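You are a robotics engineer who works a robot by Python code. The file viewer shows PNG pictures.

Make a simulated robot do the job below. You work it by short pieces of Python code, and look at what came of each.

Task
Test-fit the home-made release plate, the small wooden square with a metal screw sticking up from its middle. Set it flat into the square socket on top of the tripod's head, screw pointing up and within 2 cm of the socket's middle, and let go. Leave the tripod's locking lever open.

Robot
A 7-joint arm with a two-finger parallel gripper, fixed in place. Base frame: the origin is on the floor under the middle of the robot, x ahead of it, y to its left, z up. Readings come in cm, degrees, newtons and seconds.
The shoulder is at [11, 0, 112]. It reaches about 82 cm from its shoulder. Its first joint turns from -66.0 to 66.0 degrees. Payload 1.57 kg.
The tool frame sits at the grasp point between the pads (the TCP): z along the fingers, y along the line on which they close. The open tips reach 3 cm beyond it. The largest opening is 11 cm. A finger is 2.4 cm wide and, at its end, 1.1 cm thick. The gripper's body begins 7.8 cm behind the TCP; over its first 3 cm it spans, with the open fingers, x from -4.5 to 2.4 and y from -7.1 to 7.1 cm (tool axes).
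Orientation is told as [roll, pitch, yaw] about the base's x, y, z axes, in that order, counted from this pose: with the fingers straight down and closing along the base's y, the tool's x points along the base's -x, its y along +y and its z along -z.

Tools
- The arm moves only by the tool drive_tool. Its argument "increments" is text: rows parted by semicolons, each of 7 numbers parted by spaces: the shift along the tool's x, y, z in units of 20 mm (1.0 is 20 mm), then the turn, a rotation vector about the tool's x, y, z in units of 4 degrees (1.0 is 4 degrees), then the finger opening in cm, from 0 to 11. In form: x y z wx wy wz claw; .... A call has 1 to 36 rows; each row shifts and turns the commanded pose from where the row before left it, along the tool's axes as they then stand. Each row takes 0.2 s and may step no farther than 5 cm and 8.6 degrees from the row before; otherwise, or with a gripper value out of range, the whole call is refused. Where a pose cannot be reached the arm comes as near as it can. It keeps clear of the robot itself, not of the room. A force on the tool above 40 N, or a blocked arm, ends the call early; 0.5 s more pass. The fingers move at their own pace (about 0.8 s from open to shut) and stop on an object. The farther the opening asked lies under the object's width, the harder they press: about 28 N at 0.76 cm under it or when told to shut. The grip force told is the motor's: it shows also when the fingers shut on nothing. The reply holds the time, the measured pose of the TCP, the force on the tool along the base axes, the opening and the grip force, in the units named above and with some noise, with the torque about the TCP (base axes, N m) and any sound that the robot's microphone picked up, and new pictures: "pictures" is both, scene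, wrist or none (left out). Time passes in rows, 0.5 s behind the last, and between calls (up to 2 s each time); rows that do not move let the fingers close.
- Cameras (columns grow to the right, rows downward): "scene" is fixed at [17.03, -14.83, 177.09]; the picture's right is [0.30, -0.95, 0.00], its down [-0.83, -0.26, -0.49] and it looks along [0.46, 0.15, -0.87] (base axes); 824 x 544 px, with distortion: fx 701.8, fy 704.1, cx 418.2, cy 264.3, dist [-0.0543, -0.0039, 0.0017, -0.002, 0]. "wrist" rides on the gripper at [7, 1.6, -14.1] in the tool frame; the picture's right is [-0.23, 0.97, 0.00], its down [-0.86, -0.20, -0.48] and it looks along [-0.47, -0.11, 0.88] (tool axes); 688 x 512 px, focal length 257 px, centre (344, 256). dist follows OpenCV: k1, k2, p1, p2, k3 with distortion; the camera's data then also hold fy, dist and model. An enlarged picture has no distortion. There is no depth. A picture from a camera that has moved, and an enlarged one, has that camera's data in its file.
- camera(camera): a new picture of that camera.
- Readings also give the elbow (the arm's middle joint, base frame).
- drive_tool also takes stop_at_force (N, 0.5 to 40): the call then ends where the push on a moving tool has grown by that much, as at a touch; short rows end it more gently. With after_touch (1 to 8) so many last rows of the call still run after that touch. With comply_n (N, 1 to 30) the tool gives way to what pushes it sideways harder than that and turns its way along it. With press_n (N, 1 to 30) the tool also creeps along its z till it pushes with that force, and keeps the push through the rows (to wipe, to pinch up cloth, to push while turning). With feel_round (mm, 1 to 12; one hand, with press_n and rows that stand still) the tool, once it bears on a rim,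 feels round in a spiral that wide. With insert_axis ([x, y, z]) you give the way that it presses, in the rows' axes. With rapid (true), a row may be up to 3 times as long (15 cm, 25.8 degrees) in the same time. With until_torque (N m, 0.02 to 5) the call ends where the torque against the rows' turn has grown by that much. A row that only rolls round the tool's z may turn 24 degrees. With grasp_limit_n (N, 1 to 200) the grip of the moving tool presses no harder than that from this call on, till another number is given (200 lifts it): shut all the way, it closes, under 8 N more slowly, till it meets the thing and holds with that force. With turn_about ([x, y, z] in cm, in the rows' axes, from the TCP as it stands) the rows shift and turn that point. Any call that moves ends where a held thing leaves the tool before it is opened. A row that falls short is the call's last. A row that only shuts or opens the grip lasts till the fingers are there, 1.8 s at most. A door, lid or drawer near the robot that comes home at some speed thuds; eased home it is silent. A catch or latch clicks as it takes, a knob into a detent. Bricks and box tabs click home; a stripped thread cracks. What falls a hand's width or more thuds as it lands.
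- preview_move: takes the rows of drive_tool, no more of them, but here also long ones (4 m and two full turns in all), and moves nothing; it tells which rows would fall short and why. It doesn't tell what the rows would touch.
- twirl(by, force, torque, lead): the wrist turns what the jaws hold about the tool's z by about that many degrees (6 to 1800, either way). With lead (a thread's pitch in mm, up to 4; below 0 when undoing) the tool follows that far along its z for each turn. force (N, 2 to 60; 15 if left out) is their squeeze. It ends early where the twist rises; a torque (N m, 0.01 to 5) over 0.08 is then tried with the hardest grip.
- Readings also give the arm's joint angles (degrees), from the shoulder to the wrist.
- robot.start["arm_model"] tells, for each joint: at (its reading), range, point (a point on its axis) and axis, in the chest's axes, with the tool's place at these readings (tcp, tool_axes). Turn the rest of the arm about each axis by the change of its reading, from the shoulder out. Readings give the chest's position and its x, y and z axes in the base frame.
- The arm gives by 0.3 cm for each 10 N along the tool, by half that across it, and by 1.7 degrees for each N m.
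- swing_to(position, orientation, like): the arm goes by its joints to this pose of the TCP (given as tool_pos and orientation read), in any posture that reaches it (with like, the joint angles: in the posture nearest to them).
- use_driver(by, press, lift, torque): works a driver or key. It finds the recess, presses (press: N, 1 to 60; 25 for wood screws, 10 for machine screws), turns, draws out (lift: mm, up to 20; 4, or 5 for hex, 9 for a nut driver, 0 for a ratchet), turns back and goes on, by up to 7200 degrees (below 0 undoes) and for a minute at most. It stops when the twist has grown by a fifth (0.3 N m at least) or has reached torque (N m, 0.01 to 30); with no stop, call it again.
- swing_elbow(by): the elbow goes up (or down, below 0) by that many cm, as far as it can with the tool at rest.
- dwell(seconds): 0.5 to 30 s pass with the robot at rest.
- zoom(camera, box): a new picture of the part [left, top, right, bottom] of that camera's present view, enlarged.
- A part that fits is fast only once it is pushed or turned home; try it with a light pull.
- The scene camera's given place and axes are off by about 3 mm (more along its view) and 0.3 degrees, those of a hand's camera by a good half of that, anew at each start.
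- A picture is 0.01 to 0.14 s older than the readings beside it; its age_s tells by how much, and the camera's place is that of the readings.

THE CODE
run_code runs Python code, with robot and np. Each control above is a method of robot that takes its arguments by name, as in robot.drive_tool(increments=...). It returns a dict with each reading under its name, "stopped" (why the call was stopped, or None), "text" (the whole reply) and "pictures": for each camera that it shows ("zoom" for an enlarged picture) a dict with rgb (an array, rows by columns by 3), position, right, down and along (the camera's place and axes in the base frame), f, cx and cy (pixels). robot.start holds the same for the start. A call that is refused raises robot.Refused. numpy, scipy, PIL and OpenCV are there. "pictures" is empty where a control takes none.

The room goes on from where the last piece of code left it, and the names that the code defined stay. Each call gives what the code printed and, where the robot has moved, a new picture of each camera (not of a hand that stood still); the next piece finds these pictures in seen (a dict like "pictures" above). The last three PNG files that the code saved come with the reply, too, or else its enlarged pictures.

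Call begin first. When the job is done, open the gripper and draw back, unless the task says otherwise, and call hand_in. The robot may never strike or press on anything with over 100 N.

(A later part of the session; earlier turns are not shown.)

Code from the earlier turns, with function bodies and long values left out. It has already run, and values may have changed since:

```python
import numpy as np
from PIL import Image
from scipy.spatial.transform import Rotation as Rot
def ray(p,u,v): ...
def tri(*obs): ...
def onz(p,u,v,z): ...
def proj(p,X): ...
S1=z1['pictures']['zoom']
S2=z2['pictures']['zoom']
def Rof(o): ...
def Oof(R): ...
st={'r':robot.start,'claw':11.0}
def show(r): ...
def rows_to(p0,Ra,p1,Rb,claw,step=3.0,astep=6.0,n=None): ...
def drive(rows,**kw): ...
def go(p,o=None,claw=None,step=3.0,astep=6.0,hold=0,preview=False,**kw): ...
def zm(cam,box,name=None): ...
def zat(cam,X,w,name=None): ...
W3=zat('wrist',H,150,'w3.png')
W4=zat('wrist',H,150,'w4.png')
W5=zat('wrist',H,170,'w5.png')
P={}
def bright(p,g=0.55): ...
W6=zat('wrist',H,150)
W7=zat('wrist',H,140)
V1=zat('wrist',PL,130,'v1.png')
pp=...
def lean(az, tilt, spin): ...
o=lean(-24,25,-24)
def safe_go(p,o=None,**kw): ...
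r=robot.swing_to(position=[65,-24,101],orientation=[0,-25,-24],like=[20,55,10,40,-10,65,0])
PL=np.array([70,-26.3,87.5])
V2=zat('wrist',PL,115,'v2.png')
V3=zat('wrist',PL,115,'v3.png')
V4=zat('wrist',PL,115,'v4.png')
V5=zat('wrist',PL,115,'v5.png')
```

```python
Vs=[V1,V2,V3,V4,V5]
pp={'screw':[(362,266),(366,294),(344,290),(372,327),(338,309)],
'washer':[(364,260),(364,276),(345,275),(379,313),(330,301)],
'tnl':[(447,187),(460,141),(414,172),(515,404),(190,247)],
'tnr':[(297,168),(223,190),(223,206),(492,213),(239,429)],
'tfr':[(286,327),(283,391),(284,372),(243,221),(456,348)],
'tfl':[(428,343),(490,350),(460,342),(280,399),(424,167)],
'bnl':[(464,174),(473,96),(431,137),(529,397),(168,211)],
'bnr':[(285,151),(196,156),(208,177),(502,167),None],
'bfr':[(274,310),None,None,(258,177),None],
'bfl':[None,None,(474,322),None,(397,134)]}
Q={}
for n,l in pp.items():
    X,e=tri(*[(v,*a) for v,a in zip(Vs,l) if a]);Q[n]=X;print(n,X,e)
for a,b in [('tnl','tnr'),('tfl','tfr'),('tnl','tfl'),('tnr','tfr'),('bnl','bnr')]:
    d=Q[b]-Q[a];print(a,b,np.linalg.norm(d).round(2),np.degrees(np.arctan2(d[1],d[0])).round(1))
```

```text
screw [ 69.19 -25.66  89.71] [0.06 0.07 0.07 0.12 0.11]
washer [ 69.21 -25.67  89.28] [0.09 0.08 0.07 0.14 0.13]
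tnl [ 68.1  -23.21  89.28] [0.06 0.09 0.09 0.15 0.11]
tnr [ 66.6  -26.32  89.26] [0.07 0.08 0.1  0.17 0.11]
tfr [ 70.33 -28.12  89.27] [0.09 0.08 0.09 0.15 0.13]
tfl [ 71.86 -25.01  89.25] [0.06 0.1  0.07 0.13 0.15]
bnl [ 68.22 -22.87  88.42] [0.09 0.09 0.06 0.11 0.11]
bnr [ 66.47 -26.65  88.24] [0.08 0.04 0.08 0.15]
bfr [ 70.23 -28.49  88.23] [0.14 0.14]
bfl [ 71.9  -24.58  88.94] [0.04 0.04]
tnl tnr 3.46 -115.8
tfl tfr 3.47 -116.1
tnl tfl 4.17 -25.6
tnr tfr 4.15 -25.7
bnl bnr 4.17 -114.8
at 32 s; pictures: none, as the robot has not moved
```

```python
SC=robot.start['pictures']['scene']
print('plate by scene',onz(S2,397,238,89.7))
for n,(u,v,z) in {'edge1':(527,192,88.25),'edge2':(425,544,88.25),'block a':(649,266,90),'block b':(641,398,90),'sq':(528,417,89.2),'sq corner':(546,406,89.2),'cork':(598,391,88.4),'vise':(604,209,89),'vise2':(526,190,89),'free':(570,345,88.25)}.items(): print(n,onz(SC,u,v,z))
safe_go([66,-24,100],[0,-20,-25.7],claw=6.0,hold=3)
F1=zm('wrist',[260,170,440,304],'f1.png')
F2=zat('scene',[66,-24,99],130,'f2.png')
```

```text
plate by scene [ 68.75 -26.05  89.7 ]
edge1 [ 81.36 -12.25  88.25]
edge2 [ 28.13 -12.23  88.25]
block a [ 72.9  -31.91  90.  ]
block b [ 53.09 -33.77  90.  ]
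sq [ 46.6  -20.34  89.2 ]
sq corner [ 48.7  -22.24  89.2 ]
cork [ 53.02 -28.47  88.4 ]
vise [ 81.31 -24.13  89.  ]
vise2 [ 81.13 -12.05  89.  ]
free [ 58.41 -23.62  88.25]
every row is in reach
t 36.1 pos [66.04, -23.98, 100.06] ori [0.0, -20.1, -25.5] F [-0.2, -0.3, -0.5] T [0.01, -0.03, -0.03] gap 5.98 gf 0.1 stop None
at 36 s; pictures: scene, wrist, f1.png, f2.png
```

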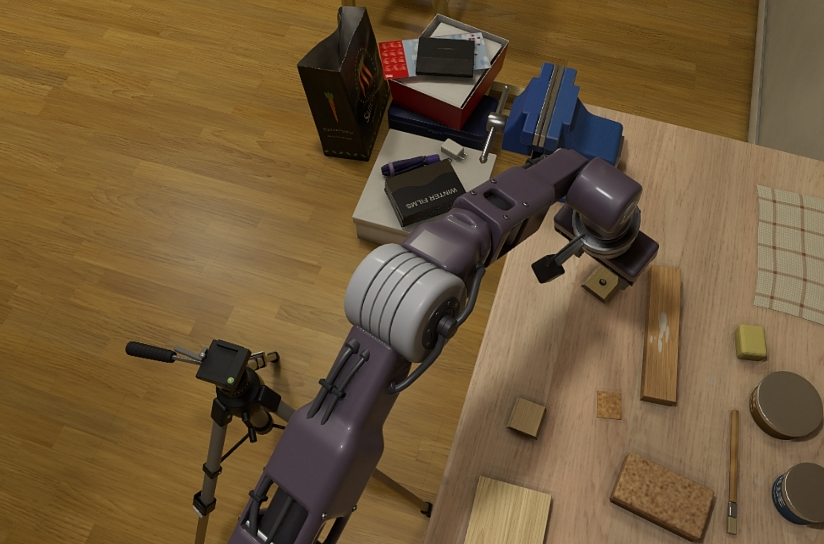

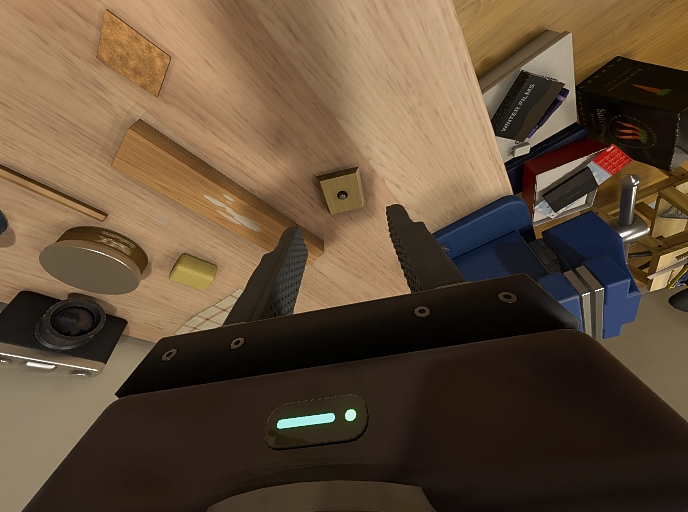

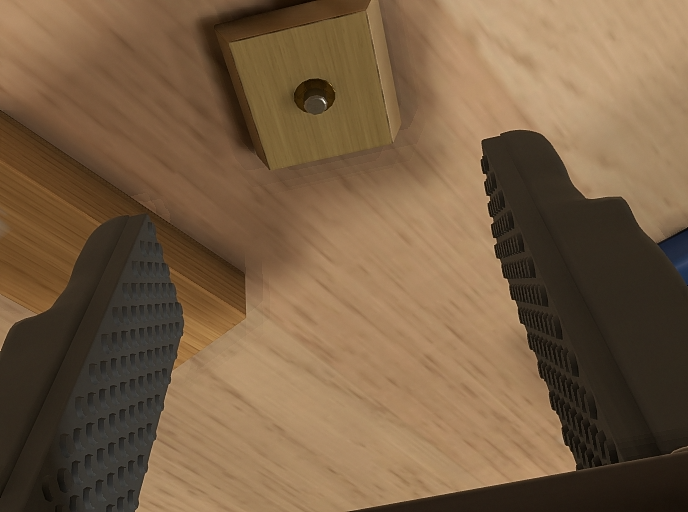

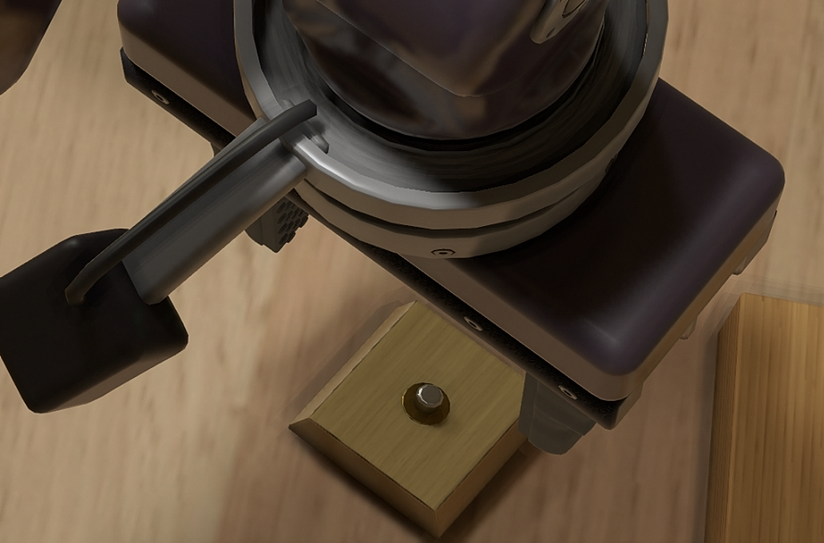

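```python
r=st['r'];Rt=Rof(r['orientation']);pt=np.array(r['tool_pos'])
def toolray(p,u,v):
    o,d=ray(p,u,v);return Rt.T@(o-pt),Rt.T@d
for u,v in [(148,214),(157,228),(183,315),(183,335),(170,385),(135,510),(25,510),(100,320)]:
    o,d=toolray(F1,u,v);print((u,v),o+d*(-3-o[1])/d[1])
for u,v in [(482,140),(520,250),(575,440)]:
    o,d=toolray(F1,u,v);print((u,v),o+d*(3-o[1])/d[1])
# triangulate near tip corners from two openings
o1,d1=toolray(F1,148,214);o2,d2=toolray(F1,482,140)
from scipy.optimize import least_squares
def f(x):
    a=np.array([x[0],-3,x[1]]);b=np.array([x[0],3,x[1]])
    return np.r_[np.cross(a-o1,d1),np.cross(b-o2,d2)]
s=least_squares(f,[1,3]);print(s.x,s.fun)
im=Image.fromarray(bright(zm('wrist',[240,205,340,280]),0.6));im.save('f3.png')
```

```text
(148, 214) [ 1.28 -3.    2.51]
(157, 228) [ 0.88 -3.    2.79]
(183, 315) [-0.87 -3.    2.58]
(183, 335) [-1.06 -3.    2.13]
(170, 385) [-1.06 -3.    0.34]
(135, 510) [-0.98 -3.   -3.11]
(25, 510) [ 1.28 -3.   -5.84]
(100, 320) [ 1.36 -3.   -1.71]
(482, 140) [1.61 3.   1.61]
(520, 250) [ 0.99  3.   -1.47]
(575, 440) [-0.3   3.   -4.27]
[1.32 2.42] [-0.02 -0.   -0.01 -0.07  0.   -0.02]
at 36 s; pictures: f3.png
```

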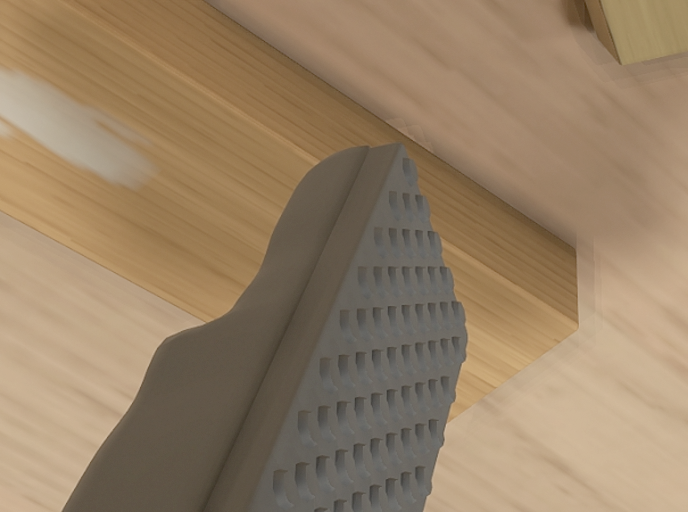

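```python
O1=[0,-20,-25.7]
safe_go([69.0,-25.55,97],O1,claw=6.0)
safe_go([69.0,-25.55,93.6],O1,claw=6.0,step=1.2,hold=3)
print(st['r']['joint angles'])
V6=zat('wrist',[69.2,-25.66,89.2],170,'v6.png')
for n in ['screw','tnl','tnr','tfr','tfl']: print(n,proj(V6,Q[n]))
```

```text
every row is in reach
t 36.9 pos [68.87, -25.53, 96.94] ori [0.0, -19.8, -25.6] F [-0.4, 0.7, -0.4] T [0.03, -0.03, 0.01] gap 5.98 gf 0.0 stop None
every row is in reach
t 38.3 pos [68.94, -25.68, 93.63] ori [0.0, -20.0, -25.6] F [-1.1, 0.5, 0.7] T [-0.02, 0.0, 0.01] gap 5.98 gf 0.0 stop None
[15.0, 67.3, -11.6, 45.6, 10.8, 47.9, 2.1]
screw [343.77 274.18]
tnl [416.63 139.65]
tnr [216.24 186.26]
tfr [281.13 360.6 ]
tfl [452.69 323.73]
at 38 s; pictures: scene, wrist, v6.png
```

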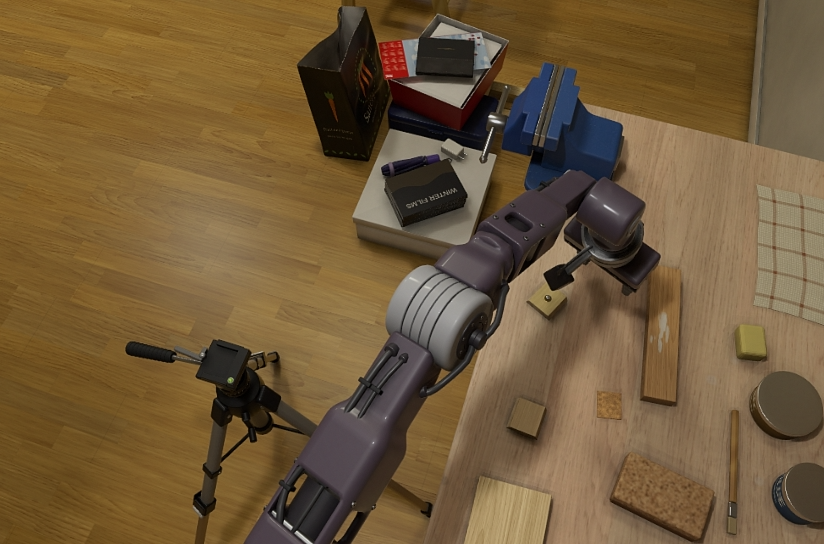

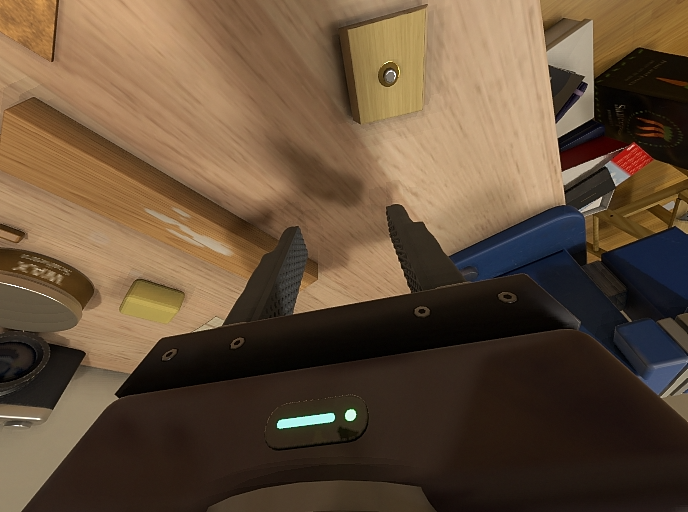

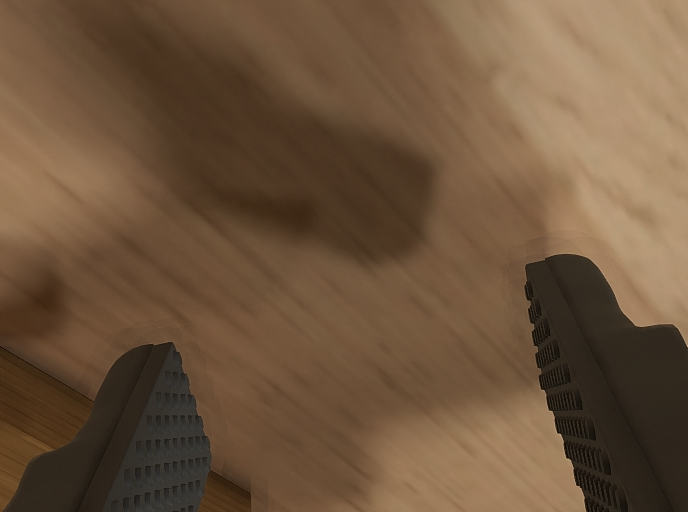

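```python
print(st['r']['text'])
Wn=seen['wrist']
print('wrist',onz(Wn,390,76,89.7),'scene',onz(seen['scene'],548,298,89.7))
X=onz(Wn,390,76,89.7)
U1=zat('wrist',X,170,'u1.png')
safe_go([66.5,-22.5,99],O1,claw=6.0,hold=3)
U2=zat('wrist',X,130,'u2.png')
U3=zat('scene',X,100,'u3.png')
```

```text
time: 38.3
tool_pos: [68.94, -25.68, 93.63]
orientation: [0.0, -20.0, -25.6]
ft_force: [-1.1, 0.5, 0.7]
mean force: [0.08, 0.27, -0.22]
wrist_torque: [-0.02, 0.0, 0.01]
finger_gap: 5.98
gripper_force: 0.0
joint angles: [15.0, 67.3, -11.6, 45.6, 10.8, 47.9, 2.1]
elbow: [42.05, -8.86, 122.77]
joints allow a turn about the tool's z of: [180.0, -210.0]
chest position: [11.01, -0.05, 112.0]
chest axes: [[1.0, 0.0, 0.0], [0.0, 1.0, 0.0], [0.0, 0.0, 1.0]]
wrist [ 64.39 -18.73  89.7 ] scene [ 63.74 -19.13  89.7 ]
every row is in reach
t 39.6 pos [66.65, -22.45, 99.04] ori [0.1, -20.3, -26.1] F [-1.0, -0.8, 0.1] T [-0.03, 0.04, 0.01] gap 5.98 gf 0.0 stop None
at 40 s; pictures: scene, wrist, u1.png, u2.png, u3.png
```

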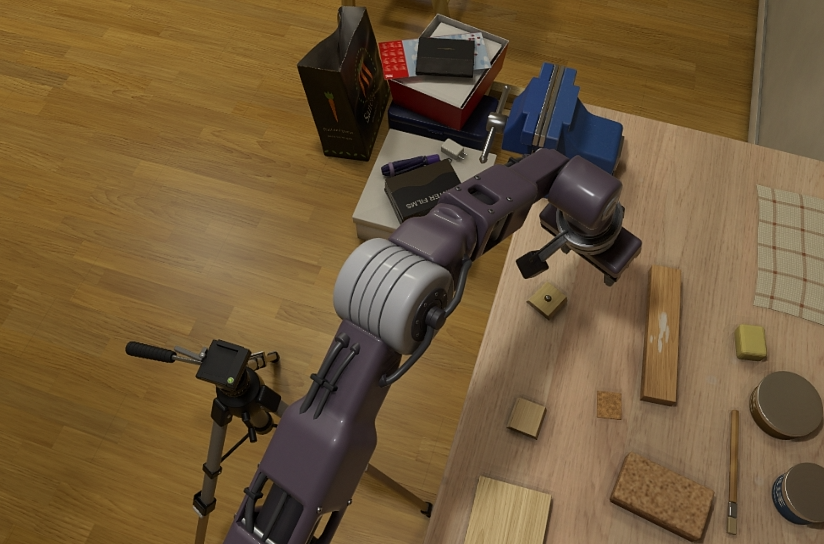

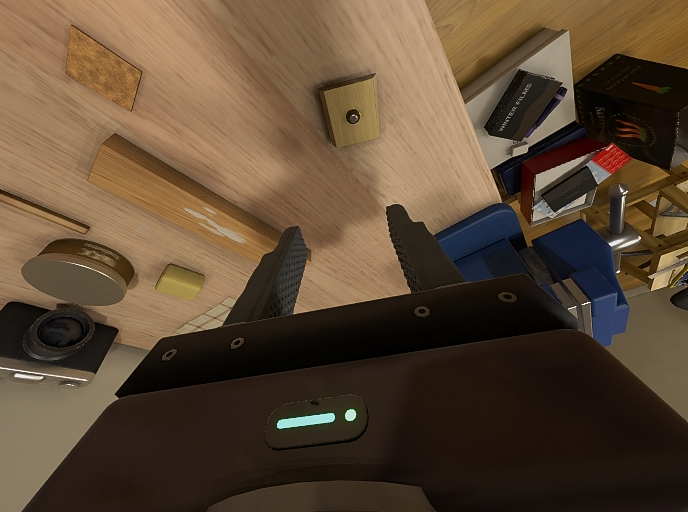

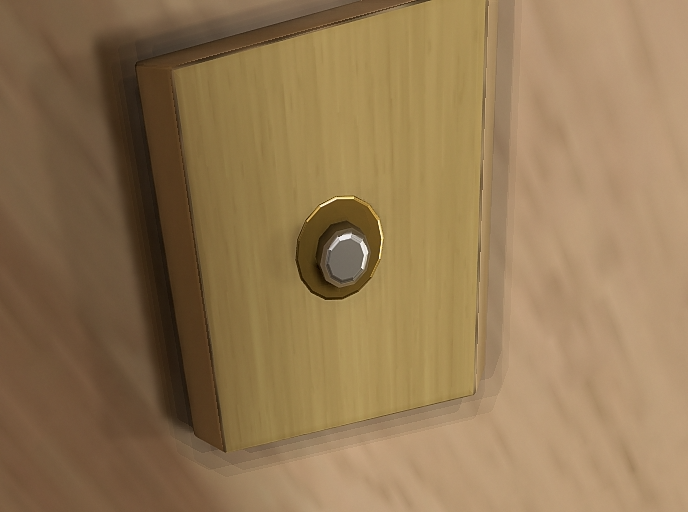

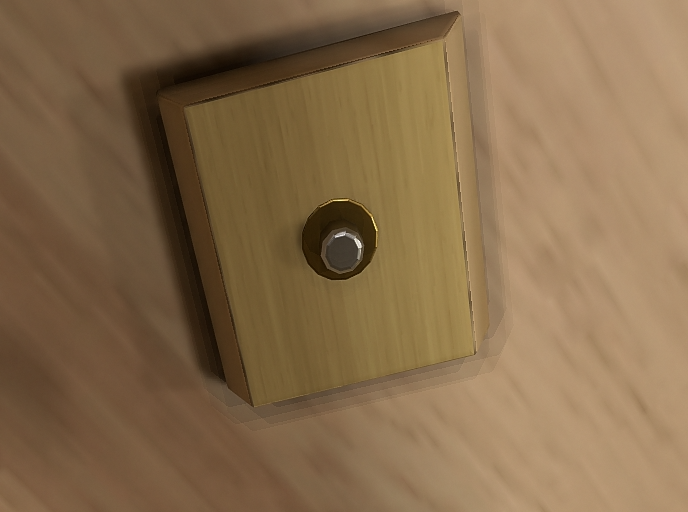

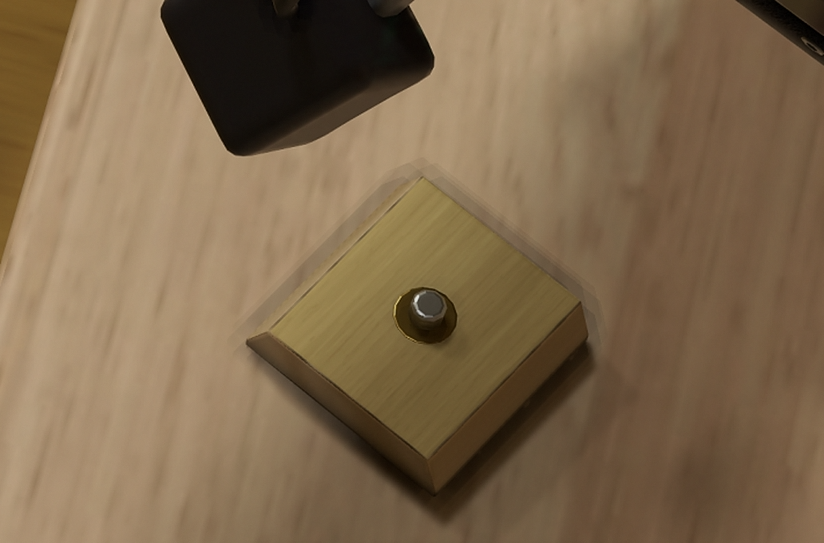

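```python
c2={'tnl':(444,39),'tnr':(185,106),'tfr':(253,406),'tfl':(476,354)}
for n,a in c2.items(): print(n,onz(U2,*a,89.27))
print('screw',onz(U2,342,251,89.7), tri((U1,345,257),(U2,342,251)))
safe_go([63.0,-18.0,99],[0,-5,-70],claw=6.0)
safe_go([64.0,-18.6,97],[0,0,-115.7],claw=6.0,hold=3)
print(st['r']['joint angles'])
X=np.array([64.3,-18.7,89.3])
U4=zat('wrist',X,140,'u4.png')
```

```text
tnl [ 63.28 -16.21  89.27]
tnr [ 61.71 -19.28  89.27]
tfr [ 65.41 -21.18  89.27]
tfl [ 67.   -18.08  89.27]
screw [ 64.34 -18.71  89.7 ] (array([ 64.42, -18.72,  89.57]), array([0.03, 0.03]))
every row is in reach
t 41.6 pos [62.98, -18.01, 99.0] ori [-0.4, -5.0, -69.8] F [-0.9, 0.7, 0.5] T [0.0, 0.02, 0.01] gap 5.98 gf 0.1 stop None
every row is in reach
t 43.9 pos [63.95, -18.6, 96.97] ori [0.1, 0.2, -115.9] F [-0.2, 0.0, -0.3] T [-0.03, 0.03, 0.02] gap 5.98 gf 0.1 stop None
[9.0, 68.3, -23.8, 33.4, 22.4, 80.7, 93.9]
at 44 s; pictures: scene, wrist, u4.png
```

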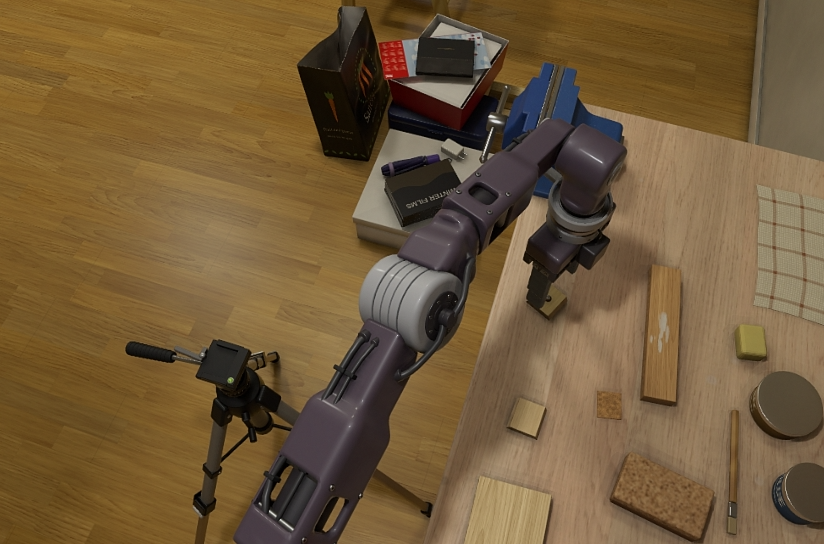

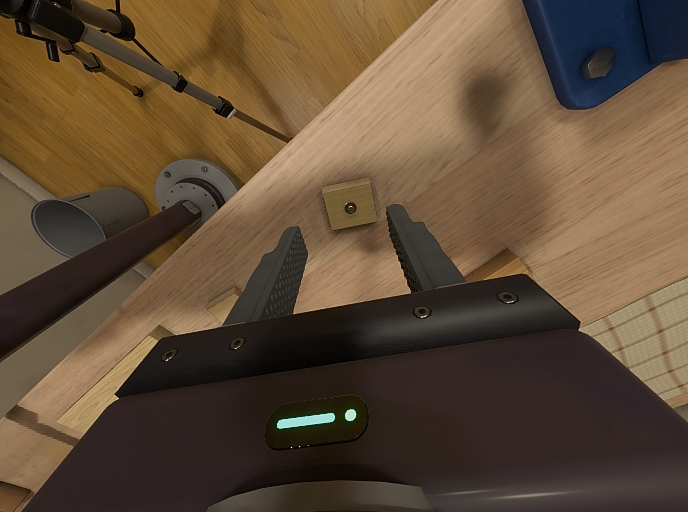

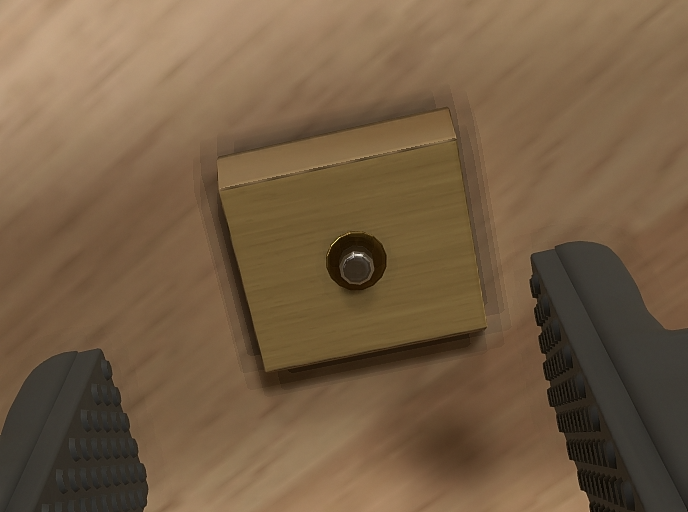

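```python
c4={'tnl':(220,190),'tnr':(266,372),'tfr':(486,327),'tfl':(456,138)}
Q2={}
for n in c2:
    Q2[n],e=tri((U2,*c2[n]),(U4,*c4[n]));print(n,Q2[n],e,onz(U4,*c4[n],89.27))
print('screw',tri((U1,345,257),(U2,342,251),(U4,357,268)))
C=np.mean(list(Q2.values()),0);print(C)
d=Q2['tfl']-Q2['tnl']+Q2['tfr']-Q2['tnr'];az=np.degrees(np.arctan2(d[1],d[0]));print(az)
O2=[0,0,az-90]
safe_go([C[0],C[1],93.4],O2,claw=6.0,step=1.2,hold=3)
U5=zat('wrist',C,170,'u5.png')
```

```text
tnl [ 63.32 -16.33  89.27] [0.13 0.13] [ 63.35 -16.45  89.27]
tnr [ 61.74 -19.41  89.31] [0.13 0.13] [ 61.75 -19.55  89.27]
tfr [ 65.44 -21.29  89.3 ] [0.12 0.12] [ 65.45 -21.42  89.27]
tfl [ 67.03 -18.19  89.29] [0.12 0.12] [ 67.05 -18.32  89.27]
screw (array([ 64.37, -18.78,  89.78]), array([0.05, 0.1 , 0.14]))
[ 64.38 -18.8   89.29]
-26.83445113359571
every row is in reach
t 45.4 pos [64.46, -18.95, 93.34] ori [0.1, 0.1, -116.3] F [-0.1, 0.3, 0.3] T [0.01, 0.0, -0.03] gap 5.98 gf 0.1 stop None
at 45 s; pictures: scene, wrist, u5.png
```

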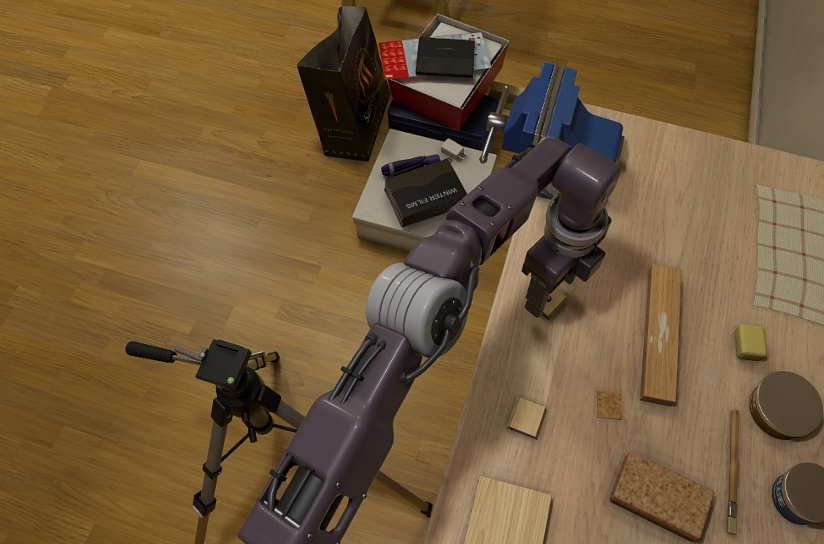

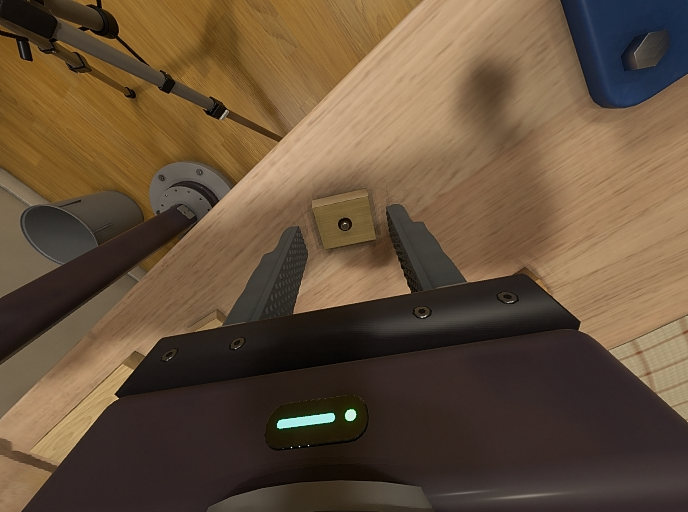

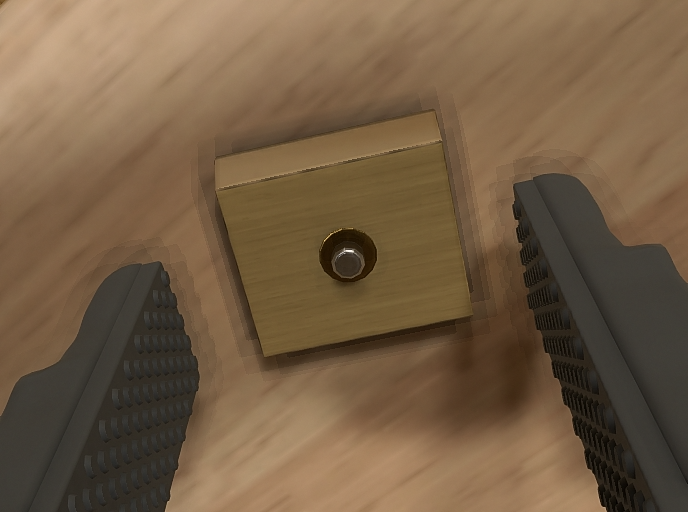

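```python
def rel(d,n=1,claw=None,rot=(0,0,0),hold=0,**kw):
    # d: base-frame shift in cm; rot: base-frame rotation vector in degrees
    if claw is None: claw=st['claw']
    st['claw']=claw
    Ra=Rof(st['r']['orientation']);Rb=Rot.from_rotvec(rot,degrees=True).as_matrix()@Ra
    rows=rows_to([0,0,0],Ra,d,Rb,claw,n=n)+[f'0 0 0 0 0 0 {claw:.2f}']*hold
    return drive(rows,**kw)
def meanpose(n=4):
    L=[robot.dwell(seconds=0.5) for i in range(n)]
    p=np.mean([l['tool_pos'] for l in L],0);o=np.mean([l['orientation'] for l in L],0);F=np.mean([l.get('mean force',l['ft_force']) for l in L],0)
    st['r']=dict(L[-1]);st['r']['tool_pos']=list(p);st['r']['orientation']=list(o)
    print('mean',p,o,F,'gap',L[-1]['finger_gap']);return p,o,F
print(onz(U5,348,254,89.28))
rel([0,0.08,-1.5],n=3)
r=rel([0,0,-1.2],n=20,stop_at_force=2.5)
meanpose(3)
U6=zat('wrist',C,170,'u6.png')
```

```text
[ 64.48 -18.84  89.28]
t 46.4 pos [64.32, -18.74, 91.91] ori [0.1, 0.1, -116.3] F [-0.2, -0.3, 0.2] T [-0.01, 0.01, -0.02] gap 5.98 gf 0.0 stop None
t 50.7 pos [64.42, -18.85, 90.96] ori [0.0, 0.0, -116.3] F [-0.2, -0.1, 0.6] T [-0.03, 0.05, -0.01] gap 5.99 gf 0.8 stop stopped in row 19: the force on the tool changed by as much as was asked; the commanded pose now lies on the row's line, as far along as the tool got
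time: 50.7
tool_pos: [64.42, -18.85, 90.96]
orientation: [0.0, 0.0, -116.3]
ft_force: [-0.2, -0.1, 0.6]
wrist_torque: [-0.03, 0.05, -0.01]
finger_gap: 5.99
gripper_force: 0.8
joint angles: [9.2, 74.1, -23.0, 34.0, 23.0, 74.4, 94.1]
elbow: [43.62, -6.09, 118.95]
joints allow a turn about the tool's z of: [80.0, -290.0]
chest position: [11.01, -0.05, 112.0]
chest axes: [[1.0, 0.0, 0.0], [0.0, 1.0, 0.0], [0.0, 0.0, 1.0]]
stopped in row 19: the force on the tool changed by as much as was asked; the commanded pose now lies on the row's line, as far along as the tool got
mean [ 64.44 -18.85  90.97] [   0.1    0.1 -116.3] [-0.04  0.02  0.26] gap 5.98
at 52 s; pictures: scene, wrist, u6.png
```

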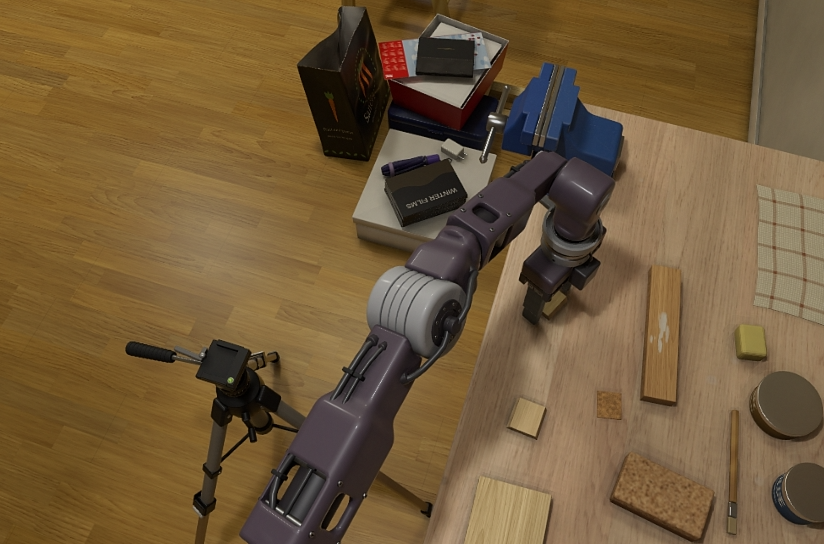

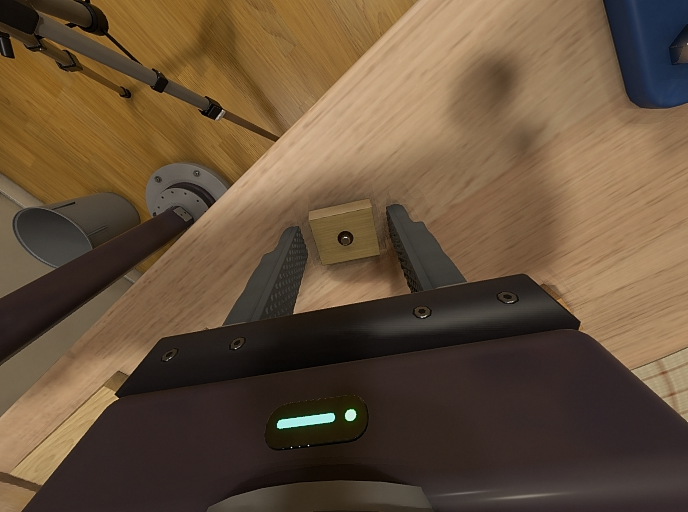

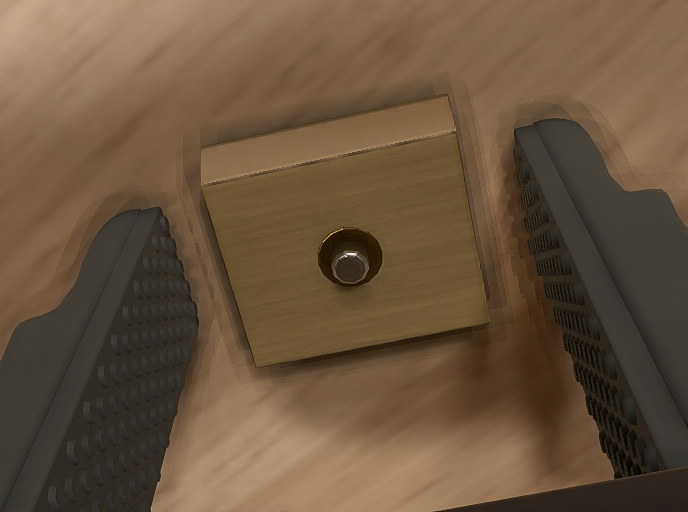

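```python
ZB=90.97
rel([0,0,0.58],n=2,hold=2)
meanpose(2)
rel([0,0,0],n=1,claw=4.8,hold=2)
r=drive(['0 0 0 0 0 0 0']*8,grasp_limit_n=15);st['claw']=0
pg,og,_=meanpose(3)
U7=zat('wrist',C,170,'u7.png')
```

```text
t 53.1 pos [64.4, -18.81, 91.6] ori [0.1, 0.1, -116.3] F [-0.4, -0.4, 0.2] T [-0.02, -0.02, -0.01] gap 5.98 gf 0.1 stop None
mean [ 64.39 -18.8   91.58] [   0.1    0.1 -116.3] [0.14 0.27 0.1 ] gap 5.98
t 55.3 pos [64.39, -18.8, 91.58] ori [0.1, 0.1, -116.9] F [-0.3, -0.2, -0.2] T [0.0, -0.01, 0.04] gap 4.77 gf 0.1 stop None
t 57.7 pos [64.39, -18.81, 91.58] ori [0.1, 0.1, -116.9] F [0.6, -0.2, 0.2] T [0.0, 0.0, -0.03] gap 4.09 gf 13.8 stop None
mean [ 64.39 -18.81  91.58] [   0.1    0.1 -116.9] [ 0.04  0.11 -0.01] gap 4.09
at 59 s; pictures: scene, wrist, u7.png
```

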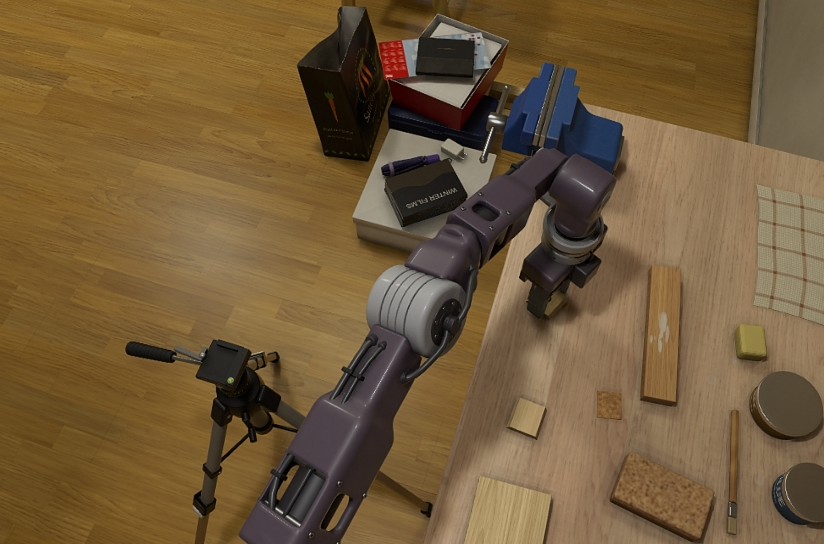

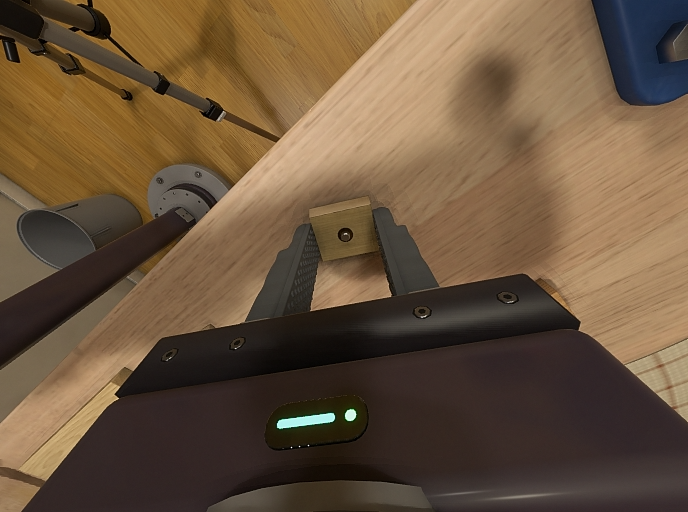

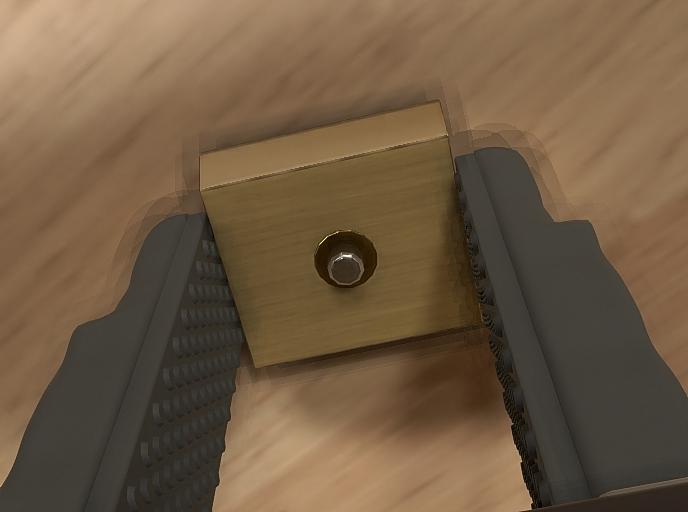

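```python
BOX=[265,175,425,294]
G0=zm('wrist',BOX,'g0.png')
rel([0,0,1.5],n=5,hold=2)
rel([-3,-1,0],n=2);rel([2,1,0],n=1);
r=robot.dwell(seconds=4);st['r']=r;show(r)
G1=zm('wrist',BOX,'g1.png')
G2=zat('scene',np.array(r['tool_pos'])+[0,0,-3],100,'g2.png')
```

```text
t 60.7 pos [64.67, -18.77, 93.06] ori [0.1, 0.1, -116.9] F [-0.5, 0.0, 0.4] T [-0.06, -0.02, -0.02] gap 4.09 gf 13.6 stop None
t 61.6 pos [61.42, -19.75, 93.01] ori [0.1, 0.1, -116.9] F [0.3, -0.1, 0.2] T [0.03, 0.01, -0.01] gap 4.09 gf 13.3 stop None
t 62.3 pos [63.41, -18.85, 92.92] ori [0.1, 0.0, -116.8] F [0.0, 0.2, -0.6] T [-0.03, -0.02, -0.01] gap 4.09 gf 13.6 stop None
t 66.3 pos [63.4, -18.87, 92.94] ori [0.1, 0.1, -116.9] F [0.0, 0.5, -0.5] T [0.02, 0.0, 0.01] gap 4.09 gf 13.4 stop None
at 66 s; pictures: scene, wrist, g0.png, g1.png, g2.png
```

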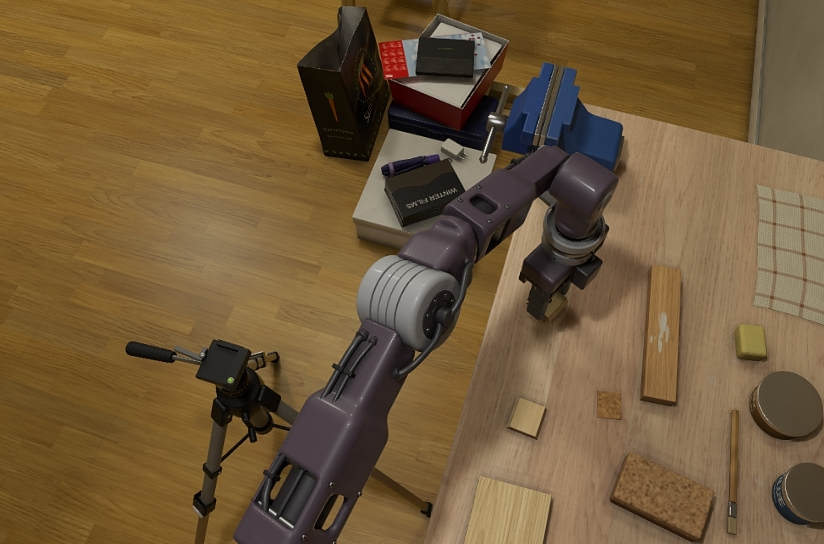

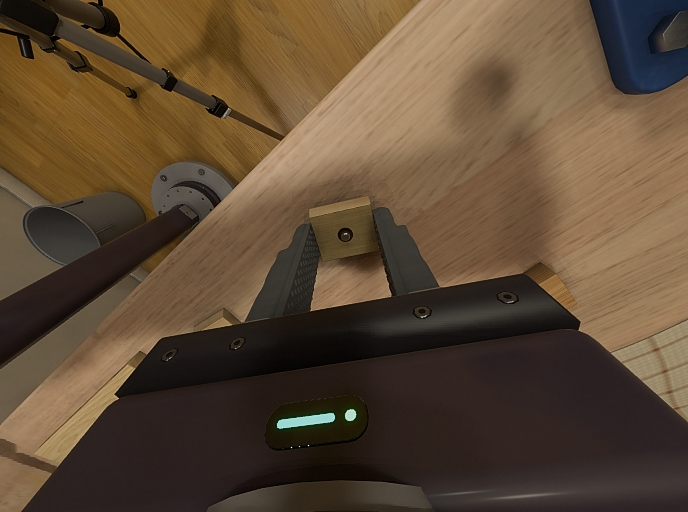

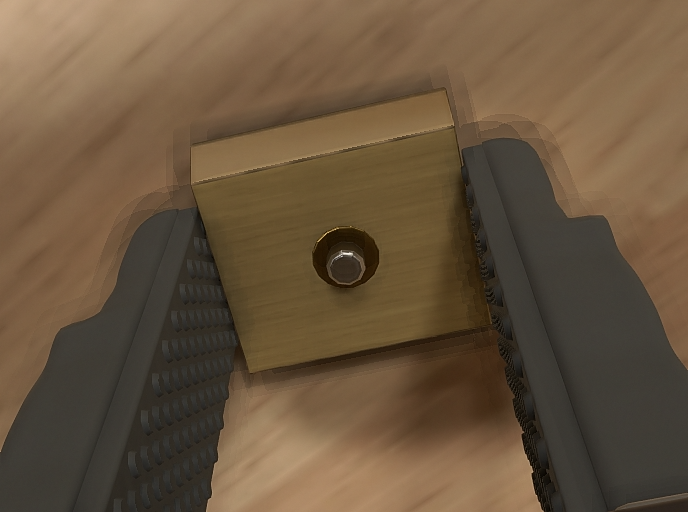

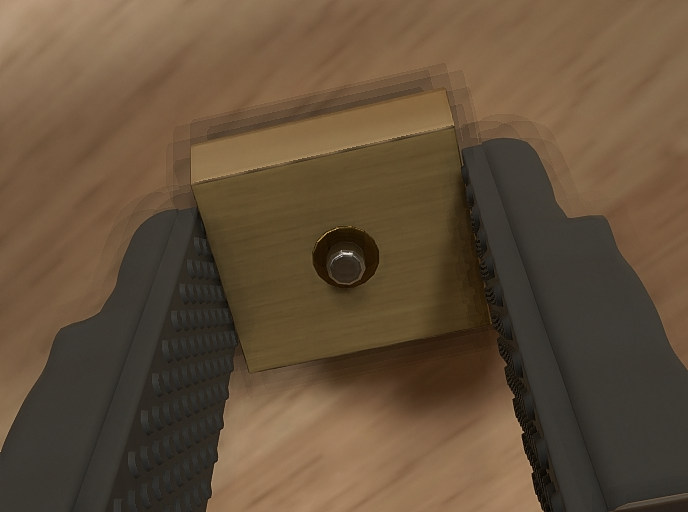

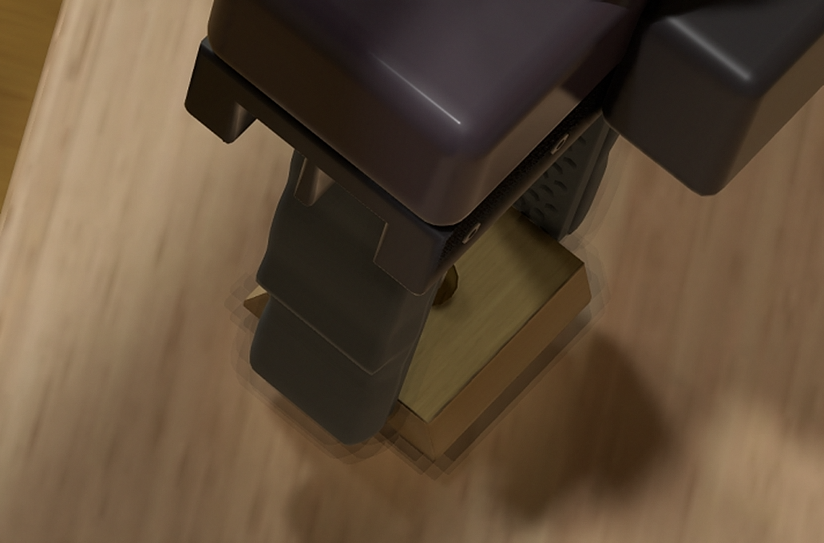

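```python
safe_go([60,-17,97],[0,0,-115],step=1.2)
safe_go([45,25.5,95],[0,0,-90.3],step=1.6)
safe_go([45,25.5,89],[0,0,-90.3],step=1.0,hold=2)
meanpose(2)
print(st['r']['joint angles'])
G3=zm('wrist',BOX);Image.fromarray(bright(G3,0.7)).save('g3.png')
G4=zm('scene',[170,310,290,400],'g4.png')
for n in ['bubble','pivot','farwall end inner','nearwall end in','floor far','floor near']: print(n,proj(G3,P[n]))
```

```text
every row is in reach
t 67.6 pos [60.09, -16.99, 97.11] ori [0.1, -0.3, -114.6] F [-0.4, -0.3, -0.4] T [-0.01, -0.01, 0.02] gap 4.09 gf 14.1 stop None
every row is in reach
t 73.9 pos [45.05, 25.69, 95.15] ori [-0.1, -0.1, -90.5] F [-0.9, 0.4, 0.0] T [0.03, -0.02, -0.02] gap 4.09 gf 13.5 stop None
every row is in reach
t 75.8 pos [45.01, 25.45, 88.9] ori [-0.1, -0.2, -90.5] F [0.3, 0.9, -0.6] T [-0.02, -0.01, 0.01] gap 4.09 gf 13.7 stop None
mean [45.02 25.47 88.92] [ -0.1  -0.1 -90.5] [ 0.21  0.21 -0.43] gap 4.09
[-53.4, 52.1, -17.4, 94.7, 23.2, 36.8, 114.0]
bubble [274.5  272.99]
pivot [313.88  -0.7 ]
farwall end inner [436.13  22.25]
nearwall end in [222.06  74.85]
floor far [459.01 -43.68]
floor near [177.62  27.81]
at 77 s; pictures: scene, wrist, g3.png, g4.png
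```

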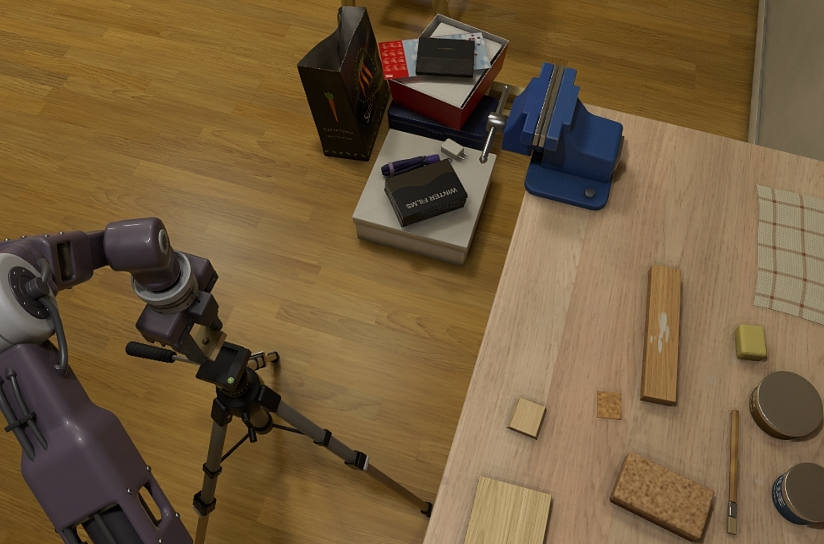

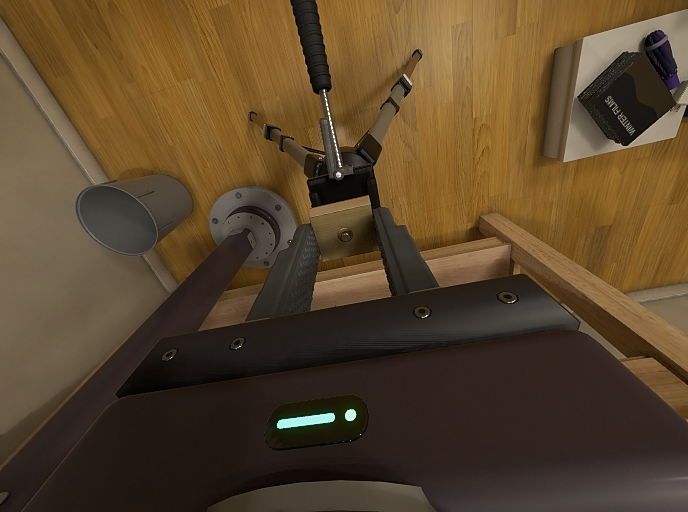

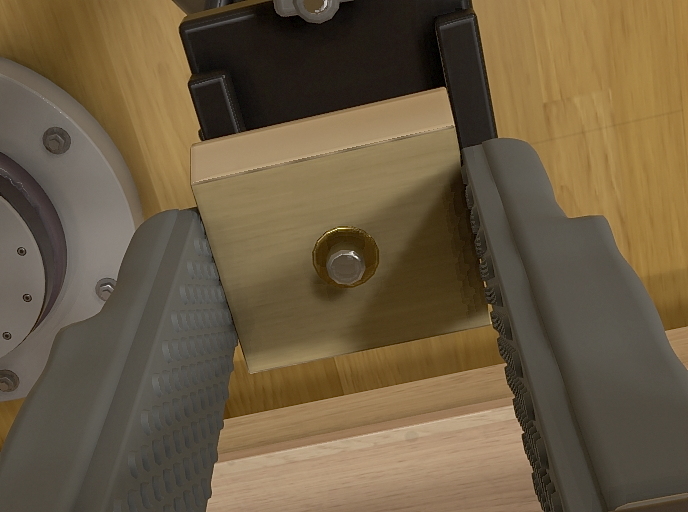

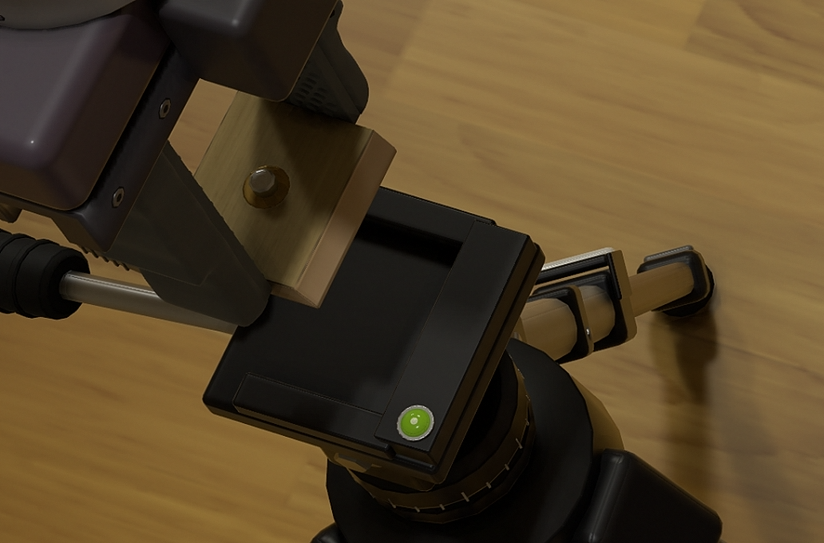

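```python
Rg=Rof(og)
PT={}
for n,(u,v,z) in {'t1':(192,184,89.28),'t2':(454,126,89.28),'t3':(249,372,89.28),'t4':(490,326,89.28),'b1':(191,145,88.26),'b2':(445,88,88.26),'washer':(346,257,89.3),'screw':(346,267,89.73)}.items():
    PT[n]=Rg.T@(onz(G0,u,v,z)-pg);print(n,PT[n])
print(Rg.T@(G0['position']-pg))
for p,u,v in [(W3,462,222),(W4,445,246),(W5,469,200),(W6,303,142),(W7,311,174)]:
    print('knob edge',onz(p,u,v,79.55),onz(p,u,v,79.3))
for p,u,v in [(W3,466,175),(W5,475,152),(W6,262,134),(W7,272,166)]:
    print('lever corner',onz(p,u,v,79.45),onz(p,u,v,79.1))
Image.fromarray(bright(W7,0.5)).crop((140,80,520,430)).resize((1140,1050),Image.LANCZOS).save('a.png')
Image.fromarray(bright(S1,0.5)).crop((180,150,580,500)).resize((1200,1050),Image.LANCZOS).save('b.png')
```

```text
t1 [ 1.67 -2.07  2.3 ]
t2 [1.66 2.09 2.31]
t3 [-1.8  -2.09  2.29]
t4 [-1.85  2.07  2.3 ]
b1 [ 1.99 -2.12  3.32]
b2 [1.97 2.09 3.33]
washer [-0.08  0.    2.28]
screw [-0.06  0.01  1.85]
[  6.99   1.58 -14.13]
knob edge [44.83 27.76 79.55] [44.91 27.77 79.3 ]
knob edge [45.06 27.64 79.55] [45.2  27.66 79.3 ]
knob edge [44.93 27.77 79.55] [44.91 27.78 79.3 ]
knob edge [44.94 27.73 79.55] [44.92 27.7  79.3 ]
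knob edge [44.98 27.74 79.55] [44.96 27.62 79.3 ]
lever corner [43.95 28.01 79.45] [44.04 28.03 79.1 ]
lever corner [44.22 28.03 79.45] [44.18 28.06 79.1 ]
lever corner [44.18 28.05 79.45] [44.15 28.   79.1 ]
lever corner [44.2  28.07 79.45] [44.17 27.91 79.1 ]
at 77 s; pictures: a.png, b.png
```

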